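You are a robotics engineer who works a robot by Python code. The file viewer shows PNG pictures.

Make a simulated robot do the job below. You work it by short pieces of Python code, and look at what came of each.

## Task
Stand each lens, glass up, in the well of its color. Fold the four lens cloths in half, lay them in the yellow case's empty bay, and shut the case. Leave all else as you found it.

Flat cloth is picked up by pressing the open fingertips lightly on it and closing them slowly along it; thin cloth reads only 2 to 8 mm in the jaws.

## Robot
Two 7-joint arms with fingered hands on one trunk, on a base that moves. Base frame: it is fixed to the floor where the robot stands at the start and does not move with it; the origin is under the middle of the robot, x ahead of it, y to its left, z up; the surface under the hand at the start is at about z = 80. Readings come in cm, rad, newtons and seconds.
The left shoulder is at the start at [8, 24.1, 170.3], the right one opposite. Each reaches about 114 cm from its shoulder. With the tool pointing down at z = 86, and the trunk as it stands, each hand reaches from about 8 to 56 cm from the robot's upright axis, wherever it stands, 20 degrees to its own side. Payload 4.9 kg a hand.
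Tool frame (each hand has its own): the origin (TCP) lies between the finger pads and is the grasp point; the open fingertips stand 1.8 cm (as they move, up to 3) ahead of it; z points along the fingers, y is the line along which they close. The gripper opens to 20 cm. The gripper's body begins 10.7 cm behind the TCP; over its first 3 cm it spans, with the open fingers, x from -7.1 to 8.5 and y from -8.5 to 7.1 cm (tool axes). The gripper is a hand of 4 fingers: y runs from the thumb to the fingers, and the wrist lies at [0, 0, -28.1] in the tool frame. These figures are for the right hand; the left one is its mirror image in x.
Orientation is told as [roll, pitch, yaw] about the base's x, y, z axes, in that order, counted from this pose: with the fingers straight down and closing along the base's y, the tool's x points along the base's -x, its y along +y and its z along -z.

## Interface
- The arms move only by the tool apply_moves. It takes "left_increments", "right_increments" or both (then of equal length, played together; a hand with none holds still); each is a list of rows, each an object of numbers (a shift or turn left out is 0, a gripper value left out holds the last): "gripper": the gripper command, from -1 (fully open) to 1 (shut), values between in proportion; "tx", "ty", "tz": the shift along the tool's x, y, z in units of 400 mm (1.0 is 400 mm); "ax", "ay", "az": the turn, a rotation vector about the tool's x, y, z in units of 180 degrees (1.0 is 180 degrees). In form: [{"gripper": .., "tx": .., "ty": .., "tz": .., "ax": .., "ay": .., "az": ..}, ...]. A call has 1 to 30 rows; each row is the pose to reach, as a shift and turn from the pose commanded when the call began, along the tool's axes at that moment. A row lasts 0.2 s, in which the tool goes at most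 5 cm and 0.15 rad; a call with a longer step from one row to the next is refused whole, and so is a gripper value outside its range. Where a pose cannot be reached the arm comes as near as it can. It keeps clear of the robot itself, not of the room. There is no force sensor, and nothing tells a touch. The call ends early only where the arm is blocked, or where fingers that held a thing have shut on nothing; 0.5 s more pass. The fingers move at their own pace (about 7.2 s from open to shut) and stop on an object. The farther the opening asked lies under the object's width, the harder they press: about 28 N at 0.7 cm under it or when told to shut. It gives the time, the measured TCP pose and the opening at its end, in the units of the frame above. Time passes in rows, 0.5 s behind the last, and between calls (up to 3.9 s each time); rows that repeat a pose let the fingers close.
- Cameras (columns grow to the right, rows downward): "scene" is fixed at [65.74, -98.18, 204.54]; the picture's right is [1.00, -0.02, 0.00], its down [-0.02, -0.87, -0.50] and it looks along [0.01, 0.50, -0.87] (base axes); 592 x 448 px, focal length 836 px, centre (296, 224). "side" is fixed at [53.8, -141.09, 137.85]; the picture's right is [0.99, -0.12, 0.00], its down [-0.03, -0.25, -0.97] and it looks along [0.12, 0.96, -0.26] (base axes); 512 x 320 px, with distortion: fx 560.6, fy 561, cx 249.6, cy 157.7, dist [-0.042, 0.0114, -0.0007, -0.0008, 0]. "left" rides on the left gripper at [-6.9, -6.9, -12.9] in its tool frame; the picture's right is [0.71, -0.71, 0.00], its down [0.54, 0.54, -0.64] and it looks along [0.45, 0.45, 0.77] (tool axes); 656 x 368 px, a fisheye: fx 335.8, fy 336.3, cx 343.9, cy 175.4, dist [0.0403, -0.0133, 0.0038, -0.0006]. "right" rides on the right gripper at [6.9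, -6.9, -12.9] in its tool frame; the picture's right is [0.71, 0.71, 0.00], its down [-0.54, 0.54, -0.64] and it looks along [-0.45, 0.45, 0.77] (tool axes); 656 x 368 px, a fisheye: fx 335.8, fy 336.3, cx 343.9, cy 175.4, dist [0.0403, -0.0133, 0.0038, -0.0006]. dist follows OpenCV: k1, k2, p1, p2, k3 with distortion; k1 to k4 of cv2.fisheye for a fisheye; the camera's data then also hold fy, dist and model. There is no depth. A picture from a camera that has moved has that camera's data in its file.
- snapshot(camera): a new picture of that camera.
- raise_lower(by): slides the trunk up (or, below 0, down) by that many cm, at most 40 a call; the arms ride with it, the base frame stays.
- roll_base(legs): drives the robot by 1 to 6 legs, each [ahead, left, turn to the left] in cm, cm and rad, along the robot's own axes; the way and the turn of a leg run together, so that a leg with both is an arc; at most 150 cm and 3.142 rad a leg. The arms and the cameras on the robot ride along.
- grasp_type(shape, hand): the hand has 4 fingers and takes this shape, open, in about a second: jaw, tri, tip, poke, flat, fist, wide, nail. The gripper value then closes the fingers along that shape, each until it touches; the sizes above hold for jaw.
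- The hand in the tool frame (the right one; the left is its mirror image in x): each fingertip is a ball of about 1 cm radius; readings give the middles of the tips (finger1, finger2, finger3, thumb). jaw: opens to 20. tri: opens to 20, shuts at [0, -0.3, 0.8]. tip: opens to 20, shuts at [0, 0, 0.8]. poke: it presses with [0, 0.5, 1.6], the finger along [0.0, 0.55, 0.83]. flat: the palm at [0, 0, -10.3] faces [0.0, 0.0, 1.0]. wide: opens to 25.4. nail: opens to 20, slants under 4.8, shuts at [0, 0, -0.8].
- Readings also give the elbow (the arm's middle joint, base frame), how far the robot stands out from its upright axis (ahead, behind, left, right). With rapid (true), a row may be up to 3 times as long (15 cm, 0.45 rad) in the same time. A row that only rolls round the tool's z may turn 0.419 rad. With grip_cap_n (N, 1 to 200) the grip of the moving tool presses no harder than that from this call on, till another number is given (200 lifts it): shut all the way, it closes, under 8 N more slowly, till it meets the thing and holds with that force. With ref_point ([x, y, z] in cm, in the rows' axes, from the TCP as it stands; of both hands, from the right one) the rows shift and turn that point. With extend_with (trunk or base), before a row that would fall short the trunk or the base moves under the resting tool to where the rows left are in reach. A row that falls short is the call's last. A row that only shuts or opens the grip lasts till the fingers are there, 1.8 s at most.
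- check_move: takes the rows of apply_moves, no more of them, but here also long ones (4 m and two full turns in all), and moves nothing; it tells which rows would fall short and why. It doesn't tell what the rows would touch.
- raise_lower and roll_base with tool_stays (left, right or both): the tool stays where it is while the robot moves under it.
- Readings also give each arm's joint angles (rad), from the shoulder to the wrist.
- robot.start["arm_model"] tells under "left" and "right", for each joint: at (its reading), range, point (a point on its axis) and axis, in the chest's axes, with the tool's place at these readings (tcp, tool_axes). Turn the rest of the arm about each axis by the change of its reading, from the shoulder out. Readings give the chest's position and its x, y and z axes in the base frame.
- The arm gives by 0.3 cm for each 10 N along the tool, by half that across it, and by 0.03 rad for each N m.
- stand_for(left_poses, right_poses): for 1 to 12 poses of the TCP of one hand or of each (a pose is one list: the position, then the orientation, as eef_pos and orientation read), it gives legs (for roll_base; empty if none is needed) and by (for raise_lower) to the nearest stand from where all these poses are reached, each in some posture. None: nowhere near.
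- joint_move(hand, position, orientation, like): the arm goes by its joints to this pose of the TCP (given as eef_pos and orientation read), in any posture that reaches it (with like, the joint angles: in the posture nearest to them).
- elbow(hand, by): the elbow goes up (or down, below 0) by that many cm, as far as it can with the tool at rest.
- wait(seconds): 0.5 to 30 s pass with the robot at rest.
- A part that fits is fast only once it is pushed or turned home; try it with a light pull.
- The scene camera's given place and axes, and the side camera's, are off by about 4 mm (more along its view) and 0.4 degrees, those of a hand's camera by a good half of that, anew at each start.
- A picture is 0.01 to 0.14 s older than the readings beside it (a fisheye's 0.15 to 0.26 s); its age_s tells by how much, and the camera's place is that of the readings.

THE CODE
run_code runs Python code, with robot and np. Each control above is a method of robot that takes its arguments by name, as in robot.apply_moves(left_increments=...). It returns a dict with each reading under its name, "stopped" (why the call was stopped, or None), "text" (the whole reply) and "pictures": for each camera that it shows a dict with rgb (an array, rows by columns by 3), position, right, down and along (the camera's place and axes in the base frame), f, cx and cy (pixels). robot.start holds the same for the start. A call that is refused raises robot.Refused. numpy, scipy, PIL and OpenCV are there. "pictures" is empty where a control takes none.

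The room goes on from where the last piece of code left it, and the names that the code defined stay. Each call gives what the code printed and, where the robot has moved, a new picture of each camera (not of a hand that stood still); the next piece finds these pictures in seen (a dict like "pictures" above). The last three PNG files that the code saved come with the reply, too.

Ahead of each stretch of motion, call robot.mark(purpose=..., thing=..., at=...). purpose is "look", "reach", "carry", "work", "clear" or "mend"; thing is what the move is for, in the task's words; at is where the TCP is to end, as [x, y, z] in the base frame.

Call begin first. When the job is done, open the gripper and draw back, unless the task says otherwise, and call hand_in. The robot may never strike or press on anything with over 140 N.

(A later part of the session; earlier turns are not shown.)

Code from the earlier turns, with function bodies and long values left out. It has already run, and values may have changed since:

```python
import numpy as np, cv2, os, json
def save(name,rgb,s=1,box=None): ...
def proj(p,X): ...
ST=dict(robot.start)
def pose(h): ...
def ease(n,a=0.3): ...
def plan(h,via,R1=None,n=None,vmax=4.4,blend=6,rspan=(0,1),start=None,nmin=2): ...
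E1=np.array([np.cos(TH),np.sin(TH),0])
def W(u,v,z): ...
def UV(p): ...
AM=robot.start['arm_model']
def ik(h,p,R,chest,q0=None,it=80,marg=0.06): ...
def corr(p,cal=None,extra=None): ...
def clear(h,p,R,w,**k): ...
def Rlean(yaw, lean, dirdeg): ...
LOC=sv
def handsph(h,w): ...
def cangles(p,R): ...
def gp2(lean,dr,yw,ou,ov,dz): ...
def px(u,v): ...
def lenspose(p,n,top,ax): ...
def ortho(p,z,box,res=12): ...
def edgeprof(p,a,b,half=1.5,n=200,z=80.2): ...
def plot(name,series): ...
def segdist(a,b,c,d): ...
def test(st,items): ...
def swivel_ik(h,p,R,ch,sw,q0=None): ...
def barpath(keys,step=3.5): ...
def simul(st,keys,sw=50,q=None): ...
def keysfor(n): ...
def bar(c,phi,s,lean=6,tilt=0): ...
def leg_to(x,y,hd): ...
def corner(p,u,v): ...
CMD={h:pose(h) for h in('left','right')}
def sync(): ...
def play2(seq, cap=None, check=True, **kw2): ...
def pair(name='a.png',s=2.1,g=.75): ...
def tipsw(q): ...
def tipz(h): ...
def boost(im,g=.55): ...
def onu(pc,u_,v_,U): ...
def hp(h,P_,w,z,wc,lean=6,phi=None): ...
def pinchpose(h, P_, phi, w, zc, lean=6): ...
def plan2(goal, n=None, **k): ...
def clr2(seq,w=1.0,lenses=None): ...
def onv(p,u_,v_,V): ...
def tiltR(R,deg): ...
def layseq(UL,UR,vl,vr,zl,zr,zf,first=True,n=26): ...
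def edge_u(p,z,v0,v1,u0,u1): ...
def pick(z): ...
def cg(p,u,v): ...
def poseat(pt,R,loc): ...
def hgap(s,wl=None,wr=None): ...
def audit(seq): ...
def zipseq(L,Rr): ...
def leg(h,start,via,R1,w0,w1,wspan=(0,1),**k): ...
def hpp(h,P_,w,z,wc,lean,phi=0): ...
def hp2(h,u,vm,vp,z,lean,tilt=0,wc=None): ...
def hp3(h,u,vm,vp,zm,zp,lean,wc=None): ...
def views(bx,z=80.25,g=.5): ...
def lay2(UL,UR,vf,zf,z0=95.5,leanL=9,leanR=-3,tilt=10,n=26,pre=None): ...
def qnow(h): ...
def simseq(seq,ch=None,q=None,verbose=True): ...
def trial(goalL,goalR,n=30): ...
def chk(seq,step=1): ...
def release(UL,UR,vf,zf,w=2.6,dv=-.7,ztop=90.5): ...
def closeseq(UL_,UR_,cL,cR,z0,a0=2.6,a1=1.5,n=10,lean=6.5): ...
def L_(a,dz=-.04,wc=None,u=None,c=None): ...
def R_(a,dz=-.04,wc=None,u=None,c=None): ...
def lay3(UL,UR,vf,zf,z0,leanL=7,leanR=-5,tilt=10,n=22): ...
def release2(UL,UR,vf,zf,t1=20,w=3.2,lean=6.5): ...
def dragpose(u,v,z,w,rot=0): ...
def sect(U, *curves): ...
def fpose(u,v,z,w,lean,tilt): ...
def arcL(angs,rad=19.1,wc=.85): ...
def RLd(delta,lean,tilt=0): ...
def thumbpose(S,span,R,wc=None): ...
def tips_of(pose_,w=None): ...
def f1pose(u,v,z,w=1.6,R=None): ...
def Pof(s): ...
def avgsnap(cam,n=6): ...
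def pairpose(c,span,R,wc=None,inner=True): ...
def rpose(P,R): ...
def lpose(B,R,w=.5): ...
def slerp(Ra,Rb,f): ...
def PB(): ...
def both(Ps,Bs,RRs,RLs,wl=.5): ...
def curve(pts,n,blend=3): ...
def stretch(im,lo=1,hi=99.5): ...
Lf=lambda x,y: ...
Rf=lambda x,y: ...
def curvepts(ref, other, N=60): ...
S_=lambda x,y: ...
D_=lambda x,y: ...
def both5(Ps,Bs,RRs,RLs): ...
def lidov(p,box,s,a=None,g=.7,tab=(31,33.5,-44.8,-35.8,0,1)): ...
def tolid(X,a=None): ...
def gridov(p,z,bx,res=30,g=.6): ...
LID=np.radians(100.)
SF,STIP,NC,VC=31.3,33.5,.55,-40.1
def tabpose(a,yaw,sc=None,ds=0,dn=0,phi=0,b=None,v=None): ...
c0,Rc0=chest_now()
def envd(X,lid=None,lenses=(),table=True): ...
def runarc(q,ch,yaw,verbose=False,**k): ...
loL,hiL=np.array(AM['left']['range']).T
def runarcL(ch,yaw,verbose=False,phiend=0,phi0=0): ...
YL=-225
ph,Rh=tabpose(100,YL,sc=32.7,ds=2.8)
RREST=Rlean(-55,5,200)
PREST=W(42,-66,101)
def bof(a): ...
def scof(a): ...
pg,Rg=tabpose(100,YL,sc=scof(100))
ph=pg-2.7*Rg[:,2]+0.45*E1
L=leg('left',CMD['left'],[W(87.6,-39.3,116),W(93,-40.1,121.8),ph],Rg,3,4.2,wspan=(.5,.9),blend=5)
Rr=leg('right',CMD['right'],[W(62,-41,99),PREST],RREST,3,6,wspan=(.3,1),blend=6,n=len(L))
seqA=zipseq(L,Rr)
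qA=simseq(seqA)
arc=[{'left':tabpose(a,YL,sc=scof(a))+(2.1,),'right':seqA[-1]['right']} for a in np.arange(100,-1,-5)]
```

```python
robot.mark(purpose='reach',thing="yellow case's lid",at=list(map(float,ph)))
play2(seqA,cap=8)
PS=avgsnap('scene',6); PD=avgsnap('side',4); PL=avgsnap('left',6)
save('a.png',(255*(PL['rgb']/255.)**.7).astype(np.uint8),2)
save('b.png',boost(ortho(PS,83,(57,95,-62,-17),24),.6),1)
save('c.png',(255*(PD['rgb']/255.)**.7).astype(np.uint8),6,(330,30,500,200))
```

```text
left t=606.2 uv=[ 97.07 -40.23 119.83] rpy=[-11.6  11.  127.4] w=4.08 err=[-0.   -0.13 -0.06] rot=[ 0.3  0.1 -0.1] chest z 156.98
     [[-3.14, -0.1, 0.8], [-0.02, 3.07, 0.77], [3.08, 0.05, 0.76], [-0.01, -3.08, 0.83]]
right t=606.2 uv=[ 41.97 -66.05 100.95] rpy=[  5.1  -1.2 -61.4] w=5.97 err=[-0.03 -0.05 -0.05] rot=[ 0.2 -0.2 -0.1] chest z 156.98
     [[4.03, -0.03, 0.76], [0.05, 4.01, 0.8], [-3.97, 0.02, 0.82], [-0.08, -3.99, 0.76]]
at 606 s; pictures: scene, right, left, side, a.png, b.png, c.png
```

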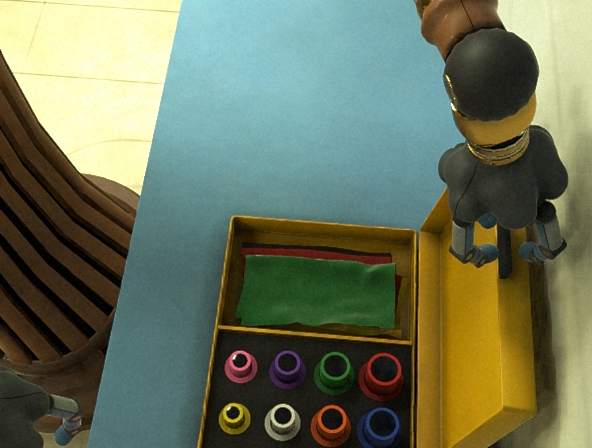

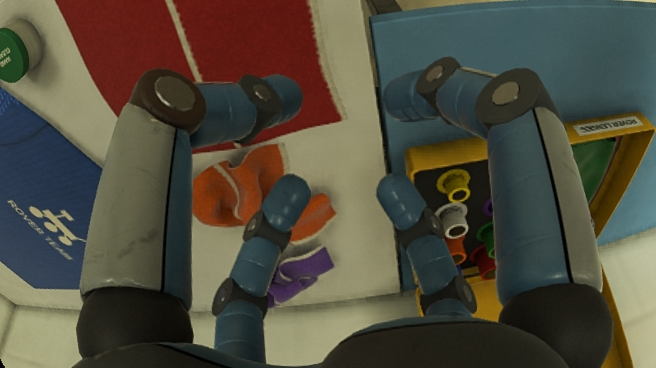

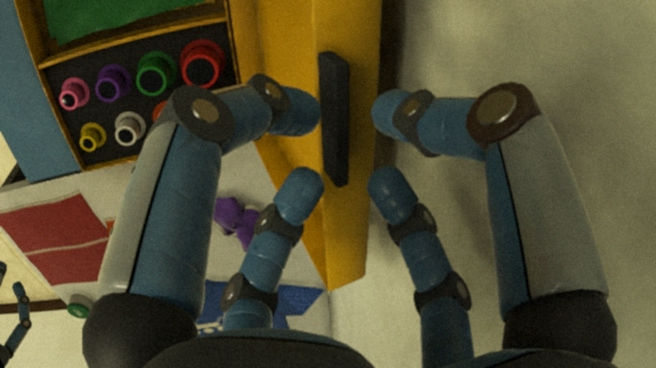

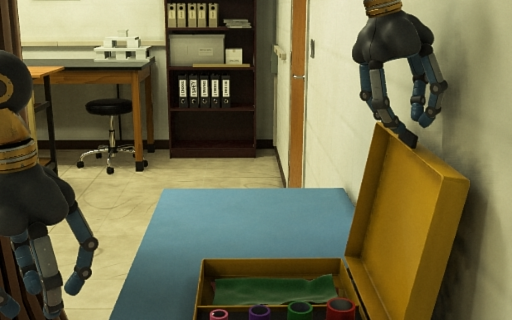

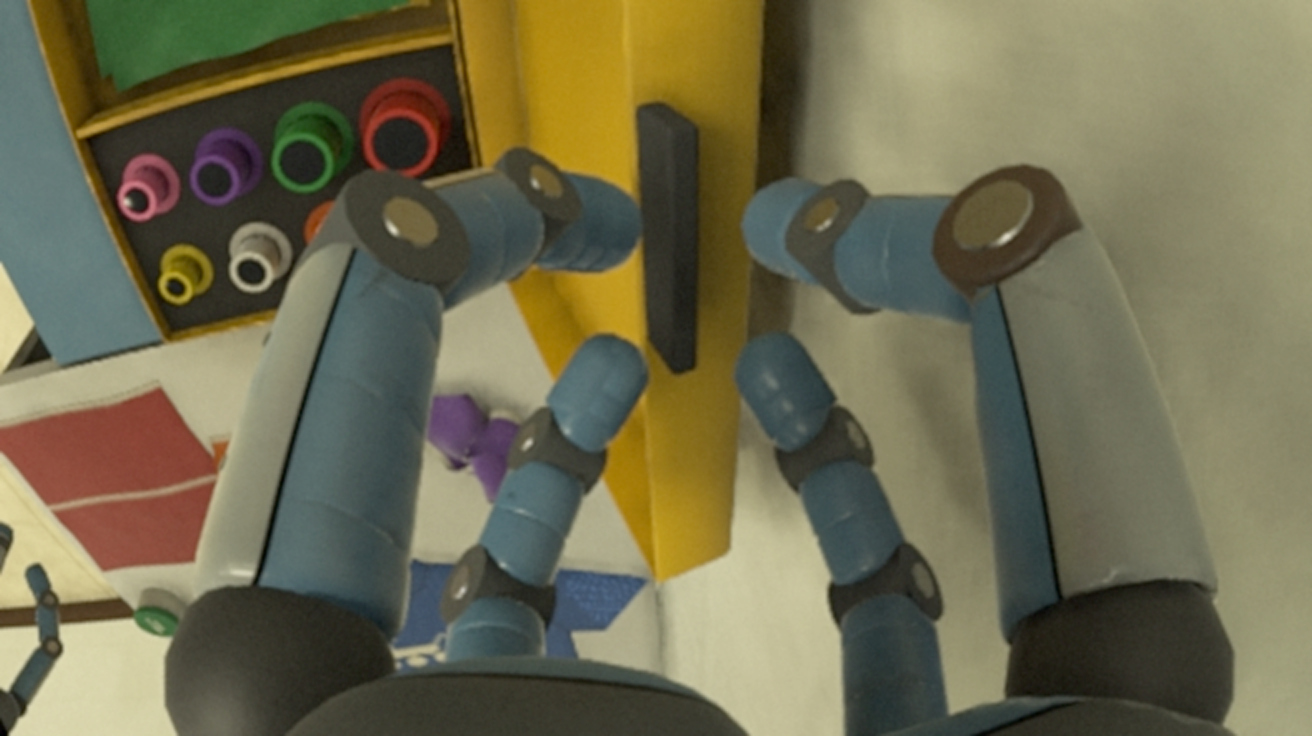

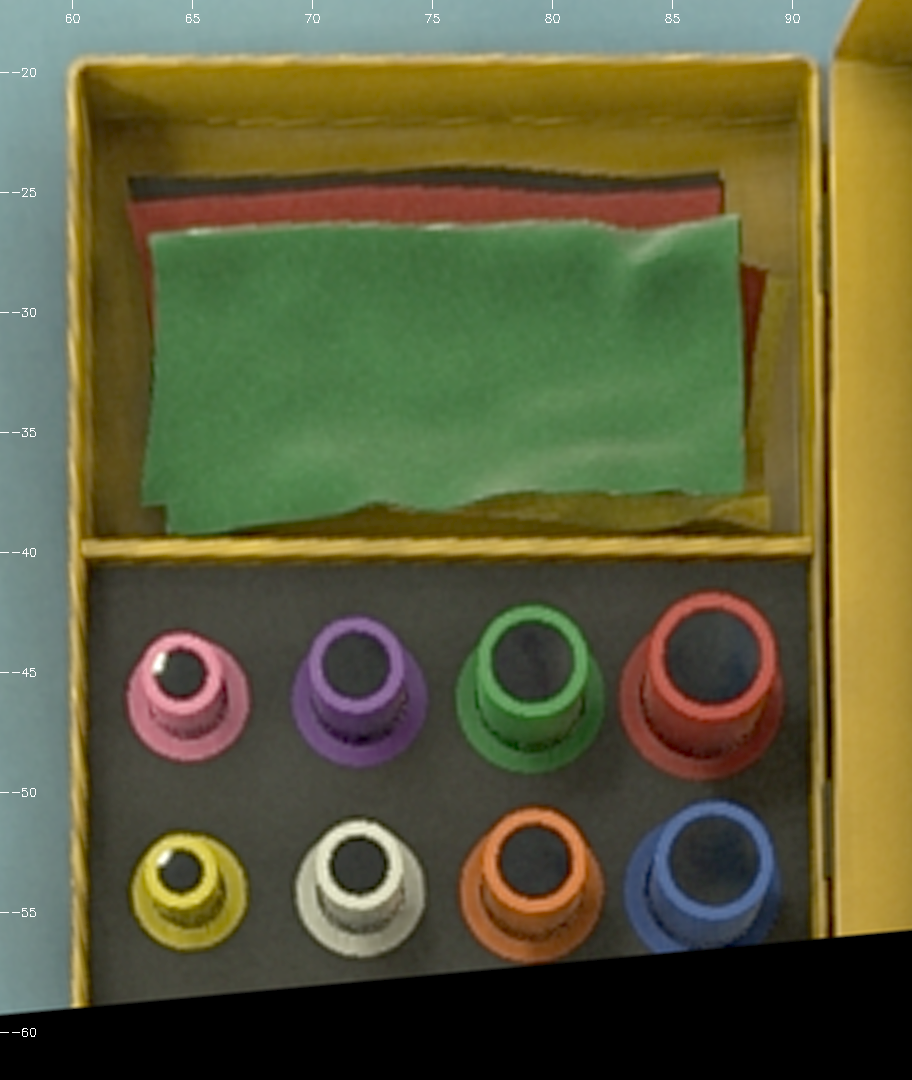

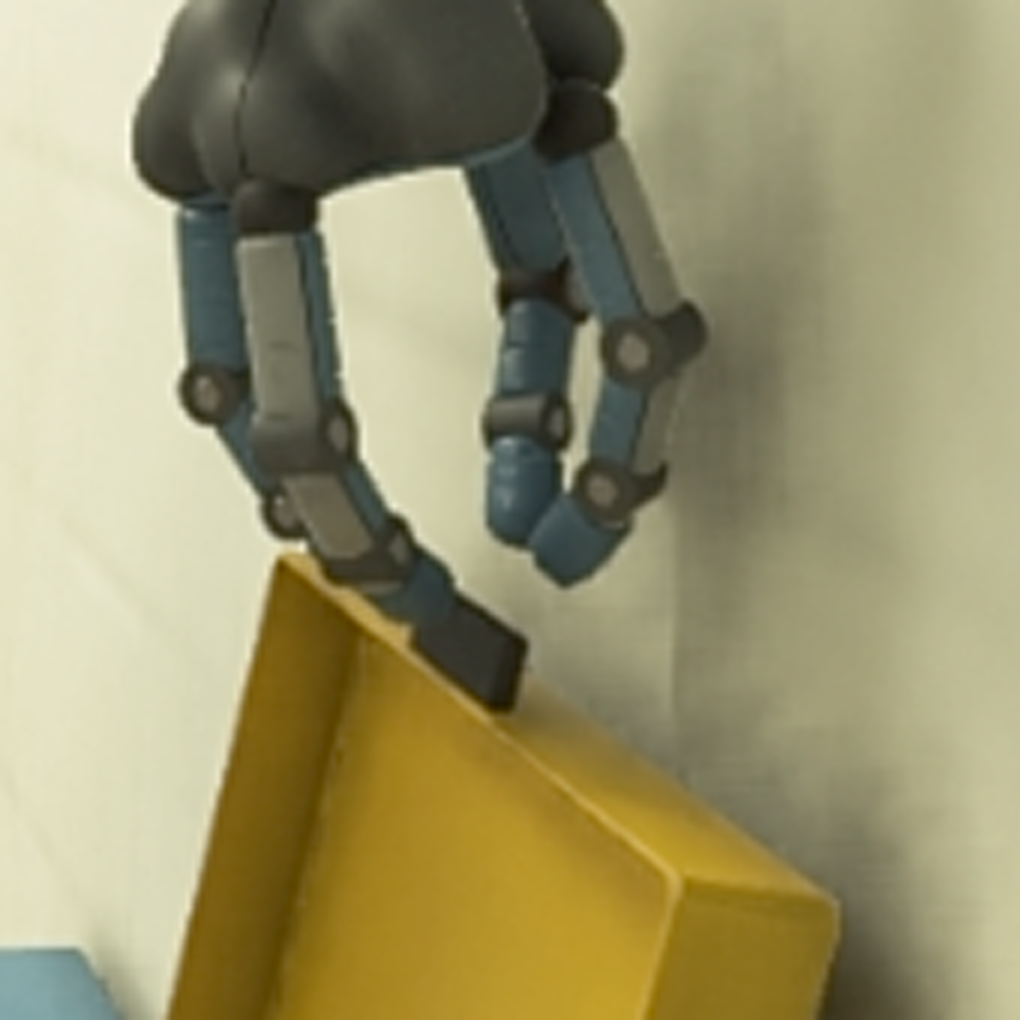

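```python
TAB=(SF,STIP,-44.1,-36.1,.15,.95)
save('a.png',lidov(PL,(270,30,420,210),6,g=.55,tab=TAB),1)
# fingertips in fixed cameras
def tipov(p,box,s,h='left',g=.7):
    im=lidov(p,box,s,tab=TAB,g=g,a=AL); pp,RR=pose(h)
    for t in ST[h+'_fingertips']:
        X=pp+RR@np.array(t); x=proj(corr(p),X); r=p['f']*1.0/np.linalg.norm(X-p['position'])
        cv2.circle(im,(int((x[0]-box[0]+.5)*s),int((x[1]-box[1]+.5)*s)),int(r*s),(255,255,0),1)
    return im
AL=LID
save('b.png',np.hstack([tipov(PD,(370,80,460,180),7),tipov(PS,(460,190,560,290),7)]),1)
```

```text
at 606 s; pictures: a.png, b.png
```

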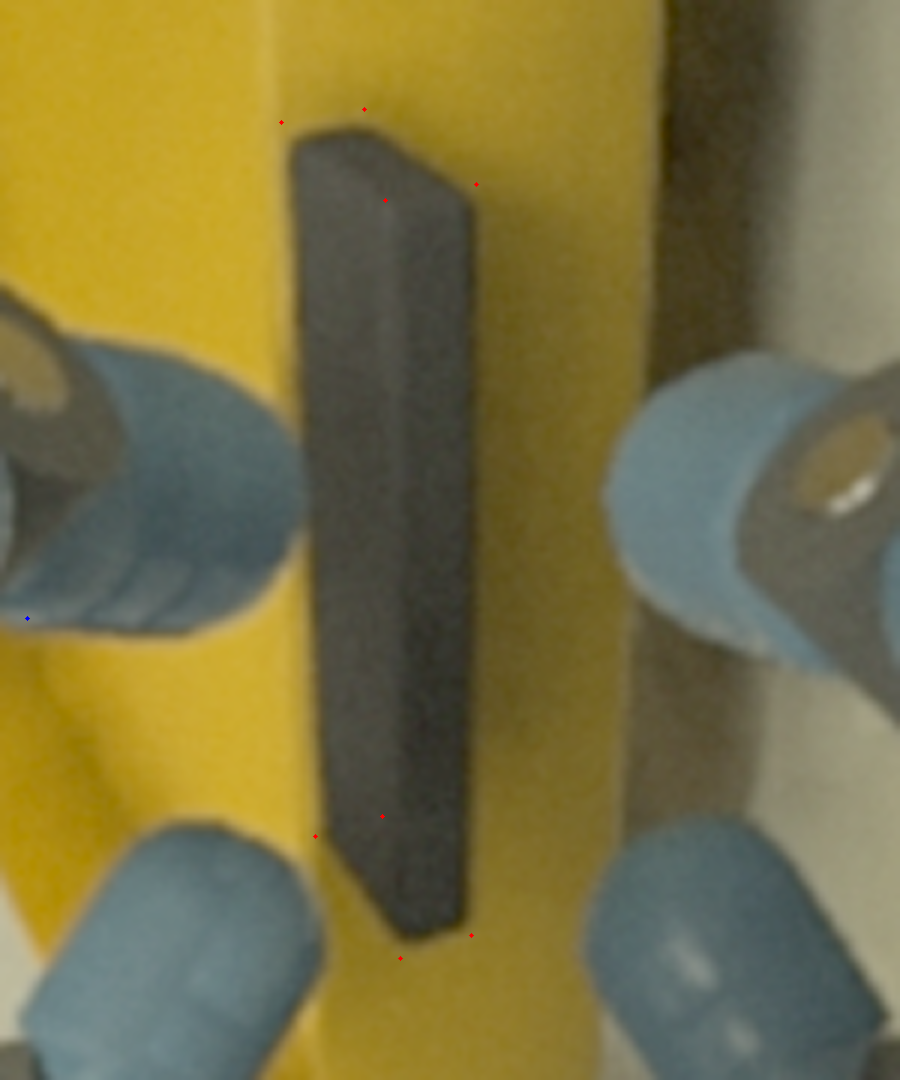

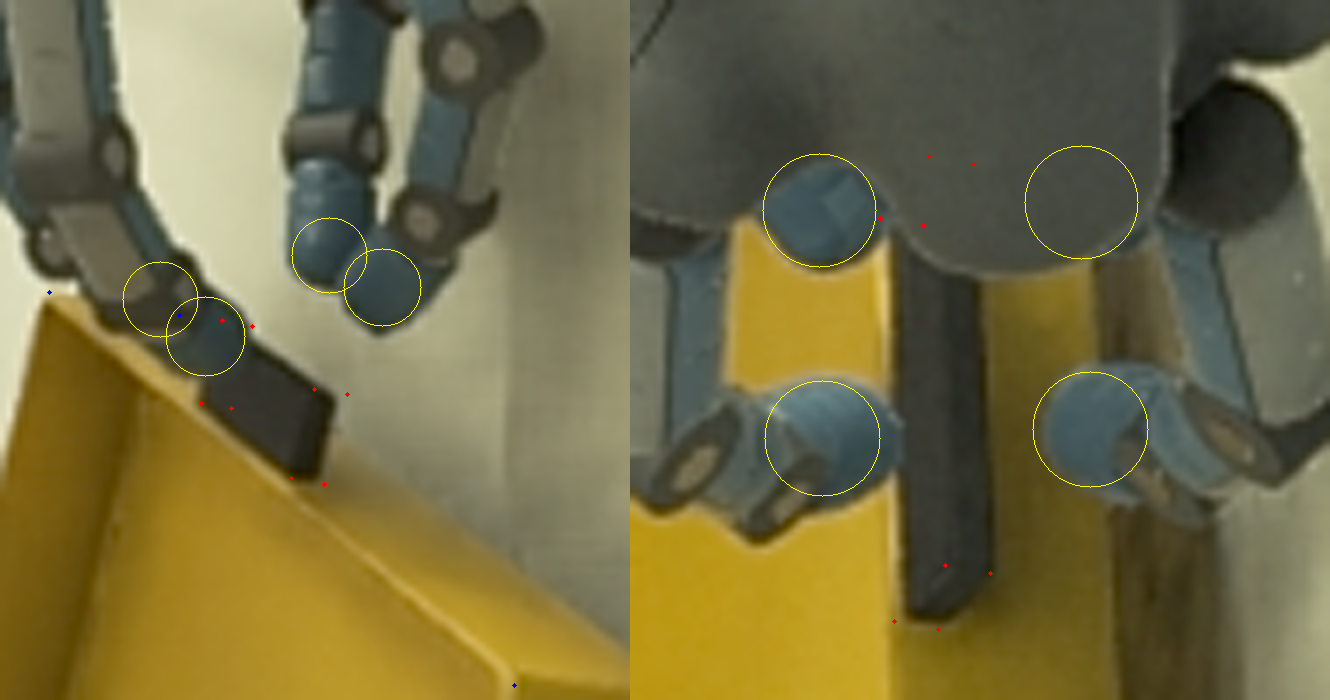

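```python
robot.mark(purpose='reach',thing="yellow case's lid",at=list(map(float,pg)))
seq=[{'left':(ph+(pg-ph)*t,Rg,w)} for t,w in((.3,4.2),(.7,4.2),(.95,3.9),(1,3.4),(1,1.3),(1,1.3))]
play2(seq,cap=8)
PS=avgsnap('scene',4); PD=avgsnap('side',4); PL=avgsnap('left',5)
save('a.png',lidov(PL,(250,0,440,230),5,g=.55,tab=TAB),1)
save('b.png',np.hstack([tipov(PD,(370,80,460,180),7),tipov(PS,(460,190,560,290),7)]),1)
def tipslid(a):
    pp,RR=pose('left'); return np.array([tolid(UV(pp+RR@np.array(t)),np.radians(a)) for t in ST['left_fingertips']])
print(tipslid(100))
```

```text
left t=608.2 uv=[ 97.29 -40.22 117.27] rpy=[-11.5  10.9 127.5] w=3.21 err=[-0.08 -0.12 -0.03] rot=[ 0.3  0.2 -0.1] chest z 156.98
     [[-2.03, 0.12, 0.53], [-0.11, 2.06, 0.45], [2.02, -0.09, 0.63], [0.03, -2.04, 0.62]]
[[ 32.06 -38.86  -1.01]
 [ 32.12 -41.59  -1.06]
 [ 33.27 -41.58   1.75]
 [ 33.28 -38.8    1.72]]
at 608 s; pictures: scene, left, side, a.png, b.png
```

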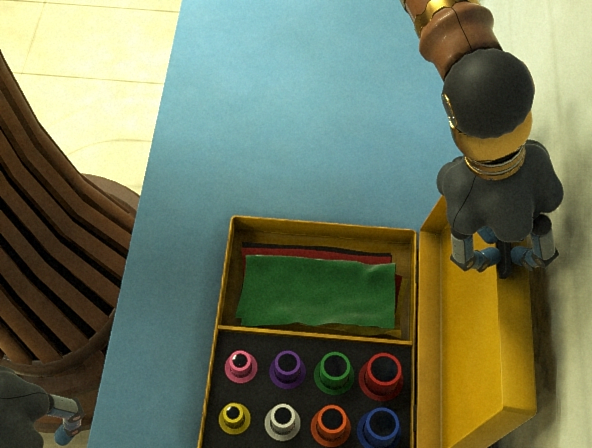

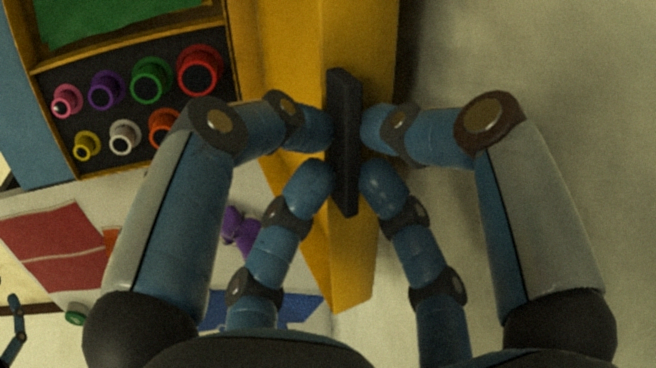

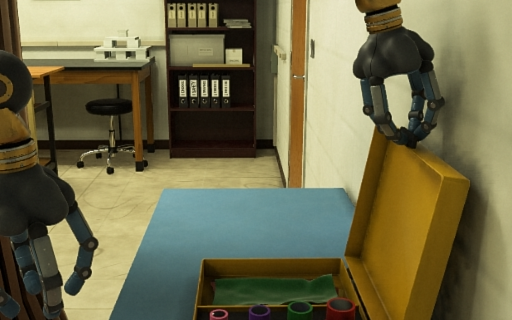

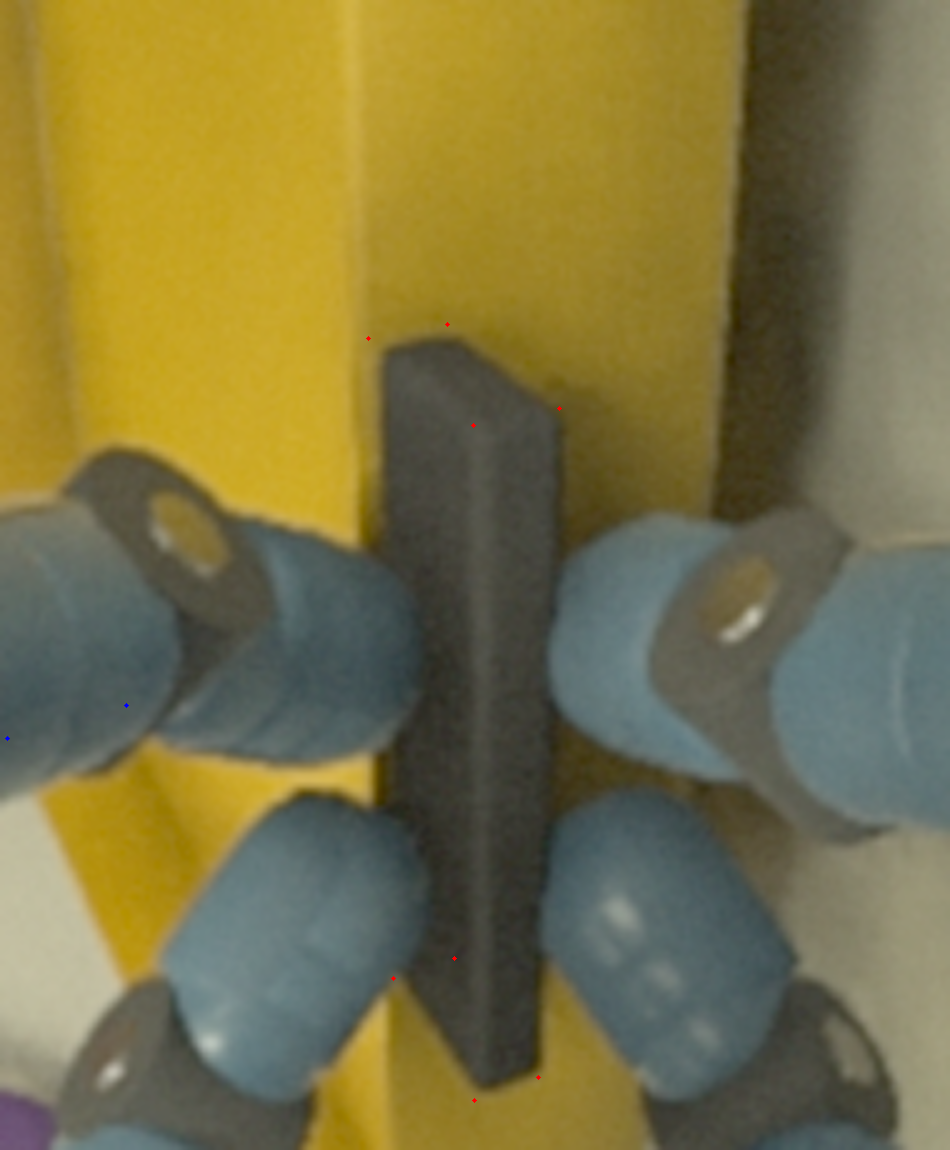

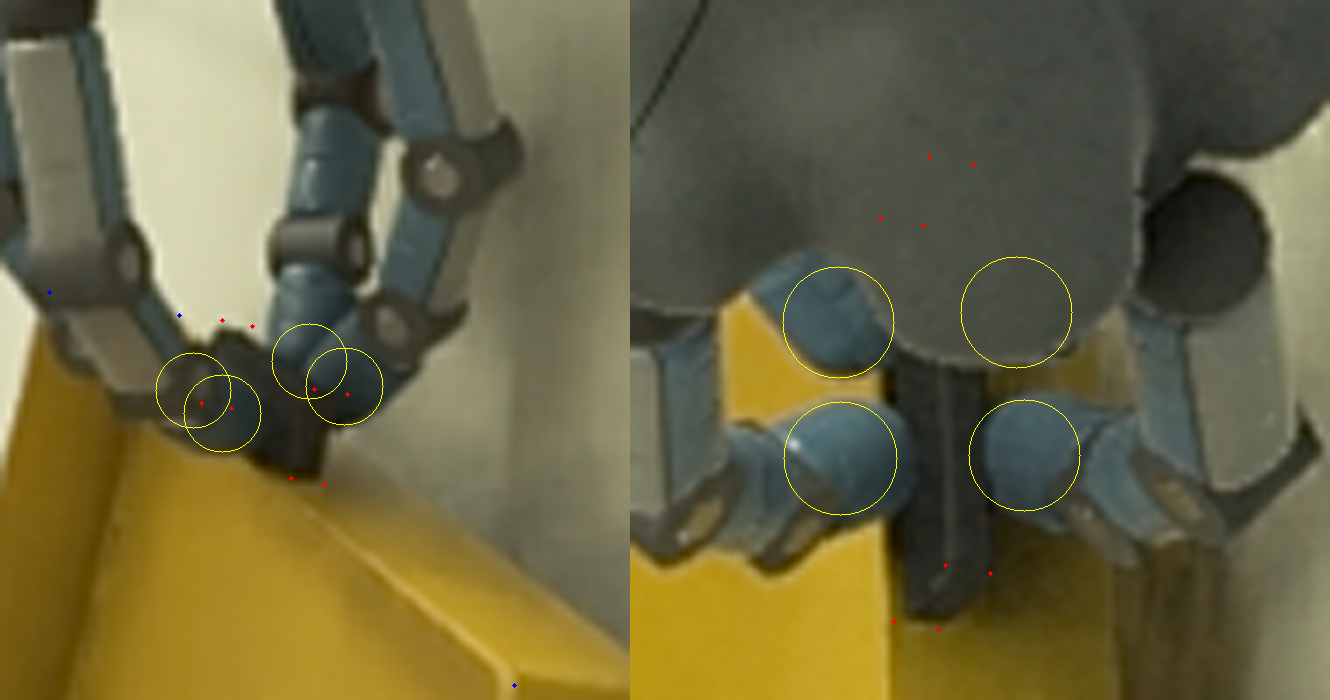

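```python
def scof(a): return float(np.interp(a,[0,30,70,92,100],[32.55,32.5,32.45,32.4,32.52]))
def arcseq(a0,a1,n): return [{'left':tabpose(a0+(a1-a0)*e,YL,sc=scof(a0+(a1-a0)*e))+(1.3,)} for e in ease(n)]
seq=arcseq(100,76,7); audit(seq)
robot.mark(purpose='work',thing="yellow case's lid",at=list(map(float,tabpose(0,YL,sc=32.55)[0])))
play2(seq,cap=8)
AL=np.radians(76)
PS=avgsnap('scene',4); PD=avgsnap('side',4); PL=avgsnap('left',5)
save('a.png',lidov(PL,(250,0,440,260),4.5,a=AL,g=.55,tab=TAB),1)
def boxat(p,X,r): 
    x=proj(corr(p),X); H_,W_=p['rgb'].shape[:2]; x0=int(np.clip(x[0]-r,0,W_-2*r)); y0=int(np.clip(x[1]-r,0,H_-2*r)); return (x0,y0,x0+2*r,y0+2*r)
save('b.png',np.hstack([tipov(p,boxat(p,pose('left')[0],50),7) for p in (PD,PS)]),1)
print(tipslid(76))
```

```text
left (-1.37, 'tab', 0) |  rows 7 step 2.44 0.029
left t=610.1 uv=[ 83.73 -40.19 116.92] rpy=[-17.   16.3 126.2] w=2.89 err=[-0.05 -0.09 -0.02] rot=[ 0.  -0.2 -0. ] chest z 156.88
     [[-1.79, 0.08, 0.46], [-0.08, 1.77, 0.49], [1.74, 0.01, 0.5], [0.0, -1.96, 0.61]]
[[ 32.55 -38.98  -0.86]
 [ 32.52 -41.38  -0.84]
 [ 32.92 -41.42   1.66]
 [ 32.84 -38.8    1.84]]
at 610 s; pictures: scene, left, side, a.png, b.png
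```

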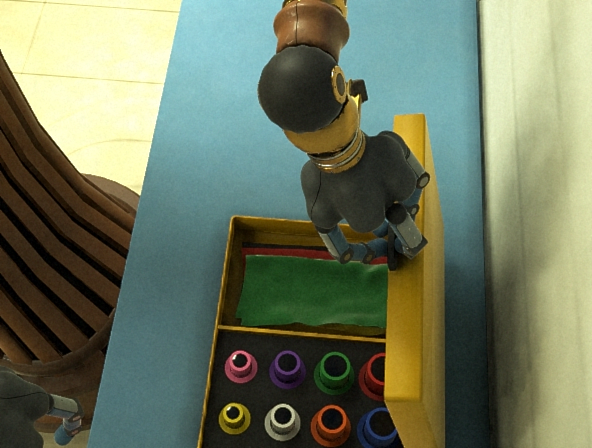

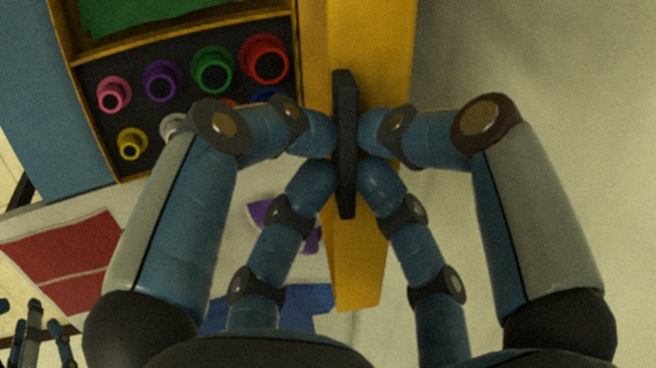

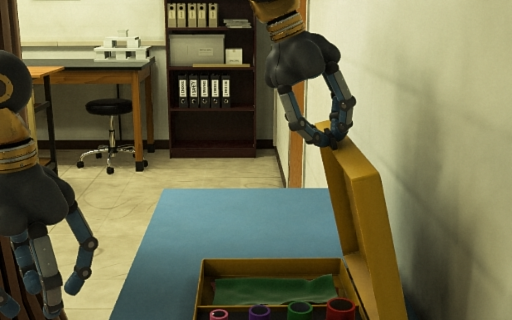

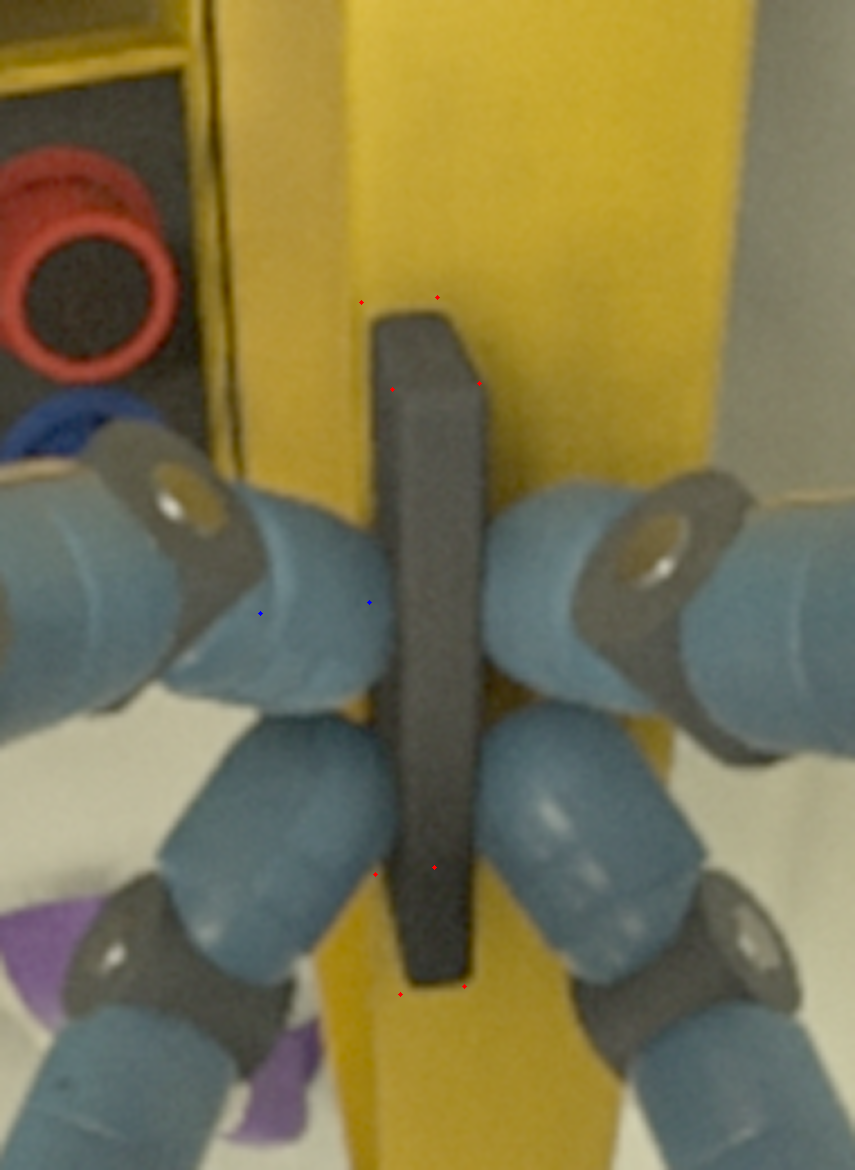

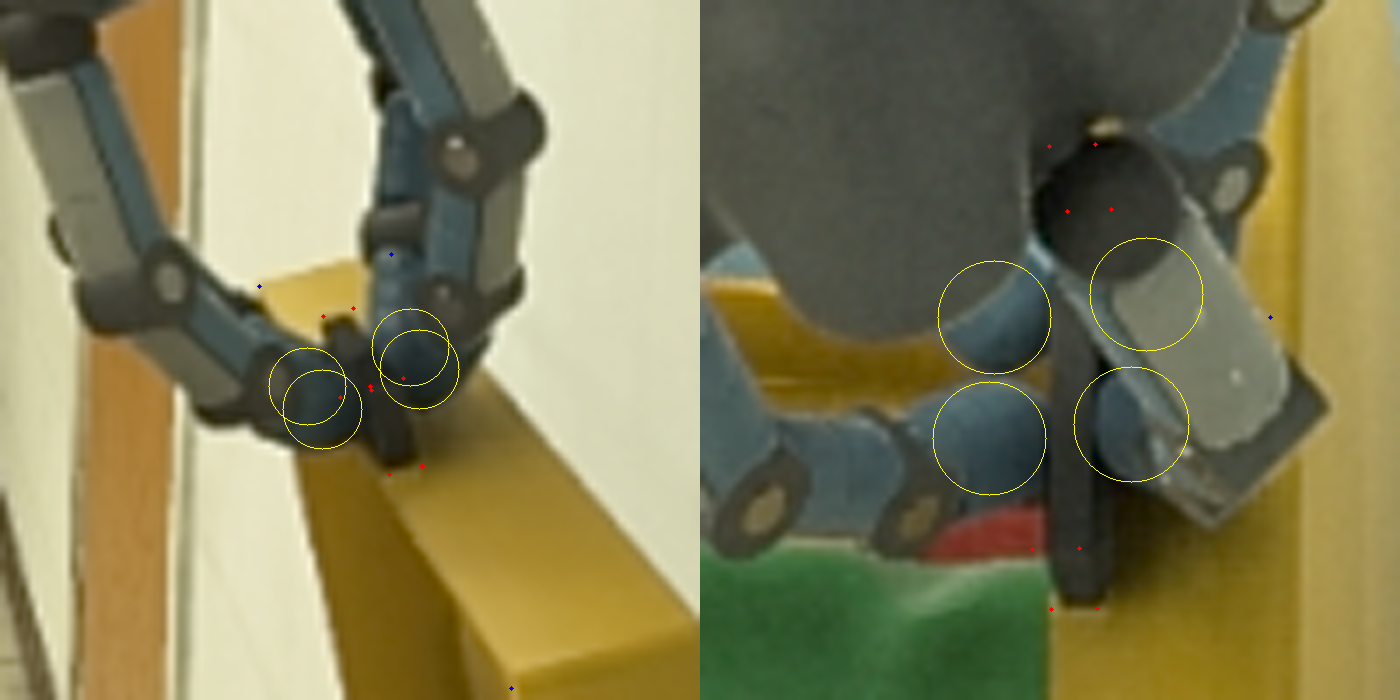

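```python
seq=arcseq(76,12,13)
print(chk(seq+arcseq(12,0,4)))
play2(seq,cap=8)
AL=np.radians(12)
PS=avgsnap('scene',4); PD=avgsnap('side',4); PL=avgsnap('left',5)
save('a.png',lidov(PL,(250,0,440,260),4.5,a=AL,g=.55,tab=TAB),1)
save('b.png',np.hstack([tipov(p,boxat(p,pose('left')[0],50),7) for p in (PD,PS)]),1)
print(tipslid(12),qnow('left'))
```

```text
every row is in reach
left fingertips at the last pose, as now bent (base frame): [[53.6, -45.1, 83.9], [53.4, -47.4, 83.9], [54.0, -47.5, 86.5], [54.4, -44.9, 86.5]]
left t=613.1 uv=[ 58.92 -40.15  92.05] rpy=[-64.1  41.7 101.6] w=2.65 err=[-0.02 -0.05 -0.12] rot=[ 0.2 -0.4 -0.1] chest z 156.96
     [[-1.74, 0.13, 0.47], [-0.16, 1.64, 0.49], [1.64, -0.13, 0.42], [0.0, -1.78, 0.47]]
[[ 33.01 -39.    -0.83]
 [ 32.99 -41.19  -0.79]
 [ 32.75 -41.22   1.72]
 [ 32.7  -38.89   1.73]] [-0.426  0.929 -2.115  1.168  0.218 -1.868  0.12 ]
at 613 s; pictures: scene, left, side, a.png, b.png
```

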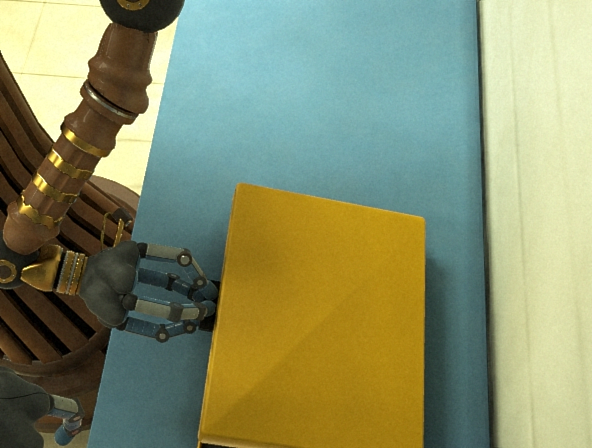

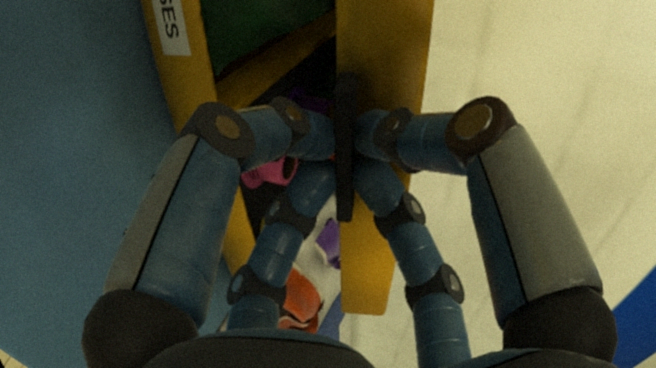

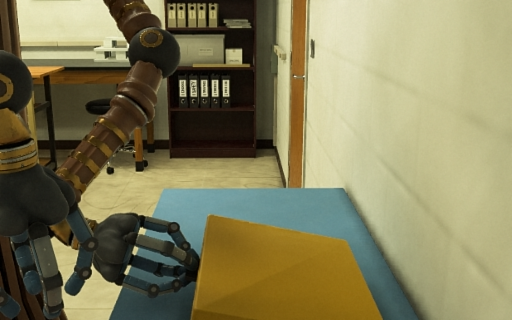

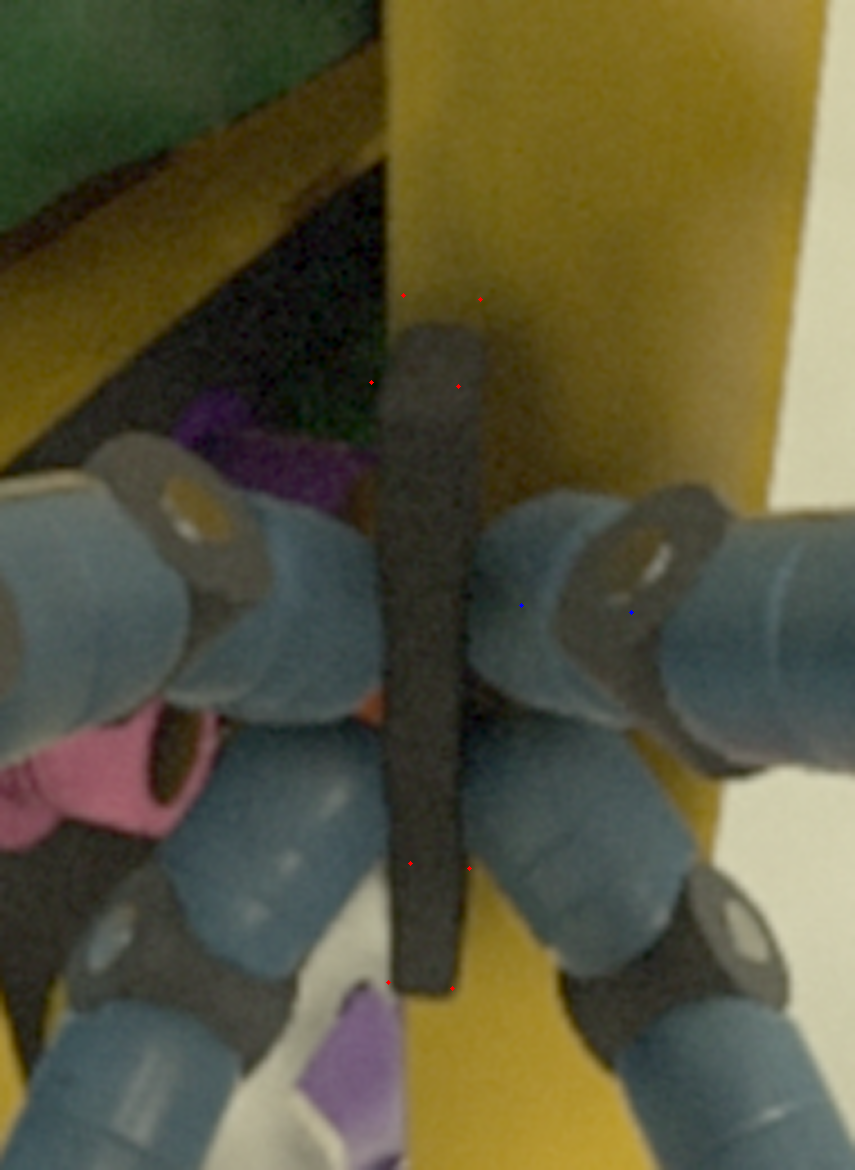

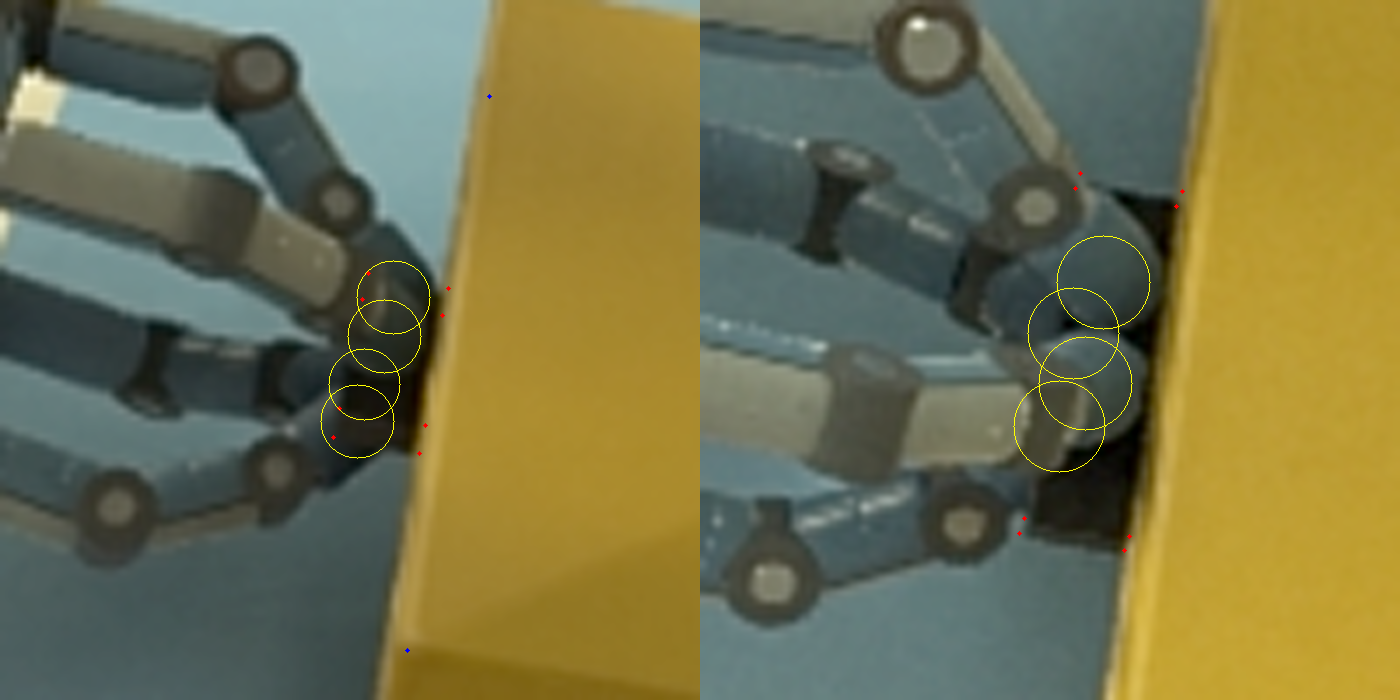

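```python
def scof(a): return 32.5
seq=arcseq(12,0,6)
print(clear('left',seq[-1]['left'][0],seq[-1]['left'][1],1.6,lid=0.))
play2(seq,cap=8)
AL=0.
PS=avgsnap('scene',4); PD=avgsnap('side',4); PL=avgsnap('left',6); PR=avgsnap('right',4)
save('a.png',(255*(PL['rgb']/255.)**.55).astype(np.uint8),3.4,(200,0,500,368))
save('b.png',(255*(PR['rgb']/255.)**.7).astype(np.uint8),4,(360,60,656,340))
print(tipslid(0),qnow('left'))
```

```text
{'wall': 43.79, 'table': 1.12, 'case': 0.51, 'lid': -0.11, 'tab': -0.17}
left t=614.7 uv=[ 58.08 -40.13  85.34] rpy=[-71.3  43.6  96.6] w=2.59 err=[-0.04 -0.03 -0.  ] rot=[-0.2 -0.5 -0.2] chest z 156.96
     [[-1.74, 0.13, 0.47], [-0.16, 1.64, 0.49], [1.58, -0.1, 0.49], [0.0, -1.78, 0.47]]
[[ 33.16 -38.99  -0.66]
 [ 33.14 -41.18  -0.61]
 [ 32.57 -41.18   1.78]
 [ 32.56 -38.87   1.85]] [-0.668  0.777 -2.044  0.73   0.183 -1.724  0.166]
at 615 s; pictures: scene, left, side, a.png, b.png
```

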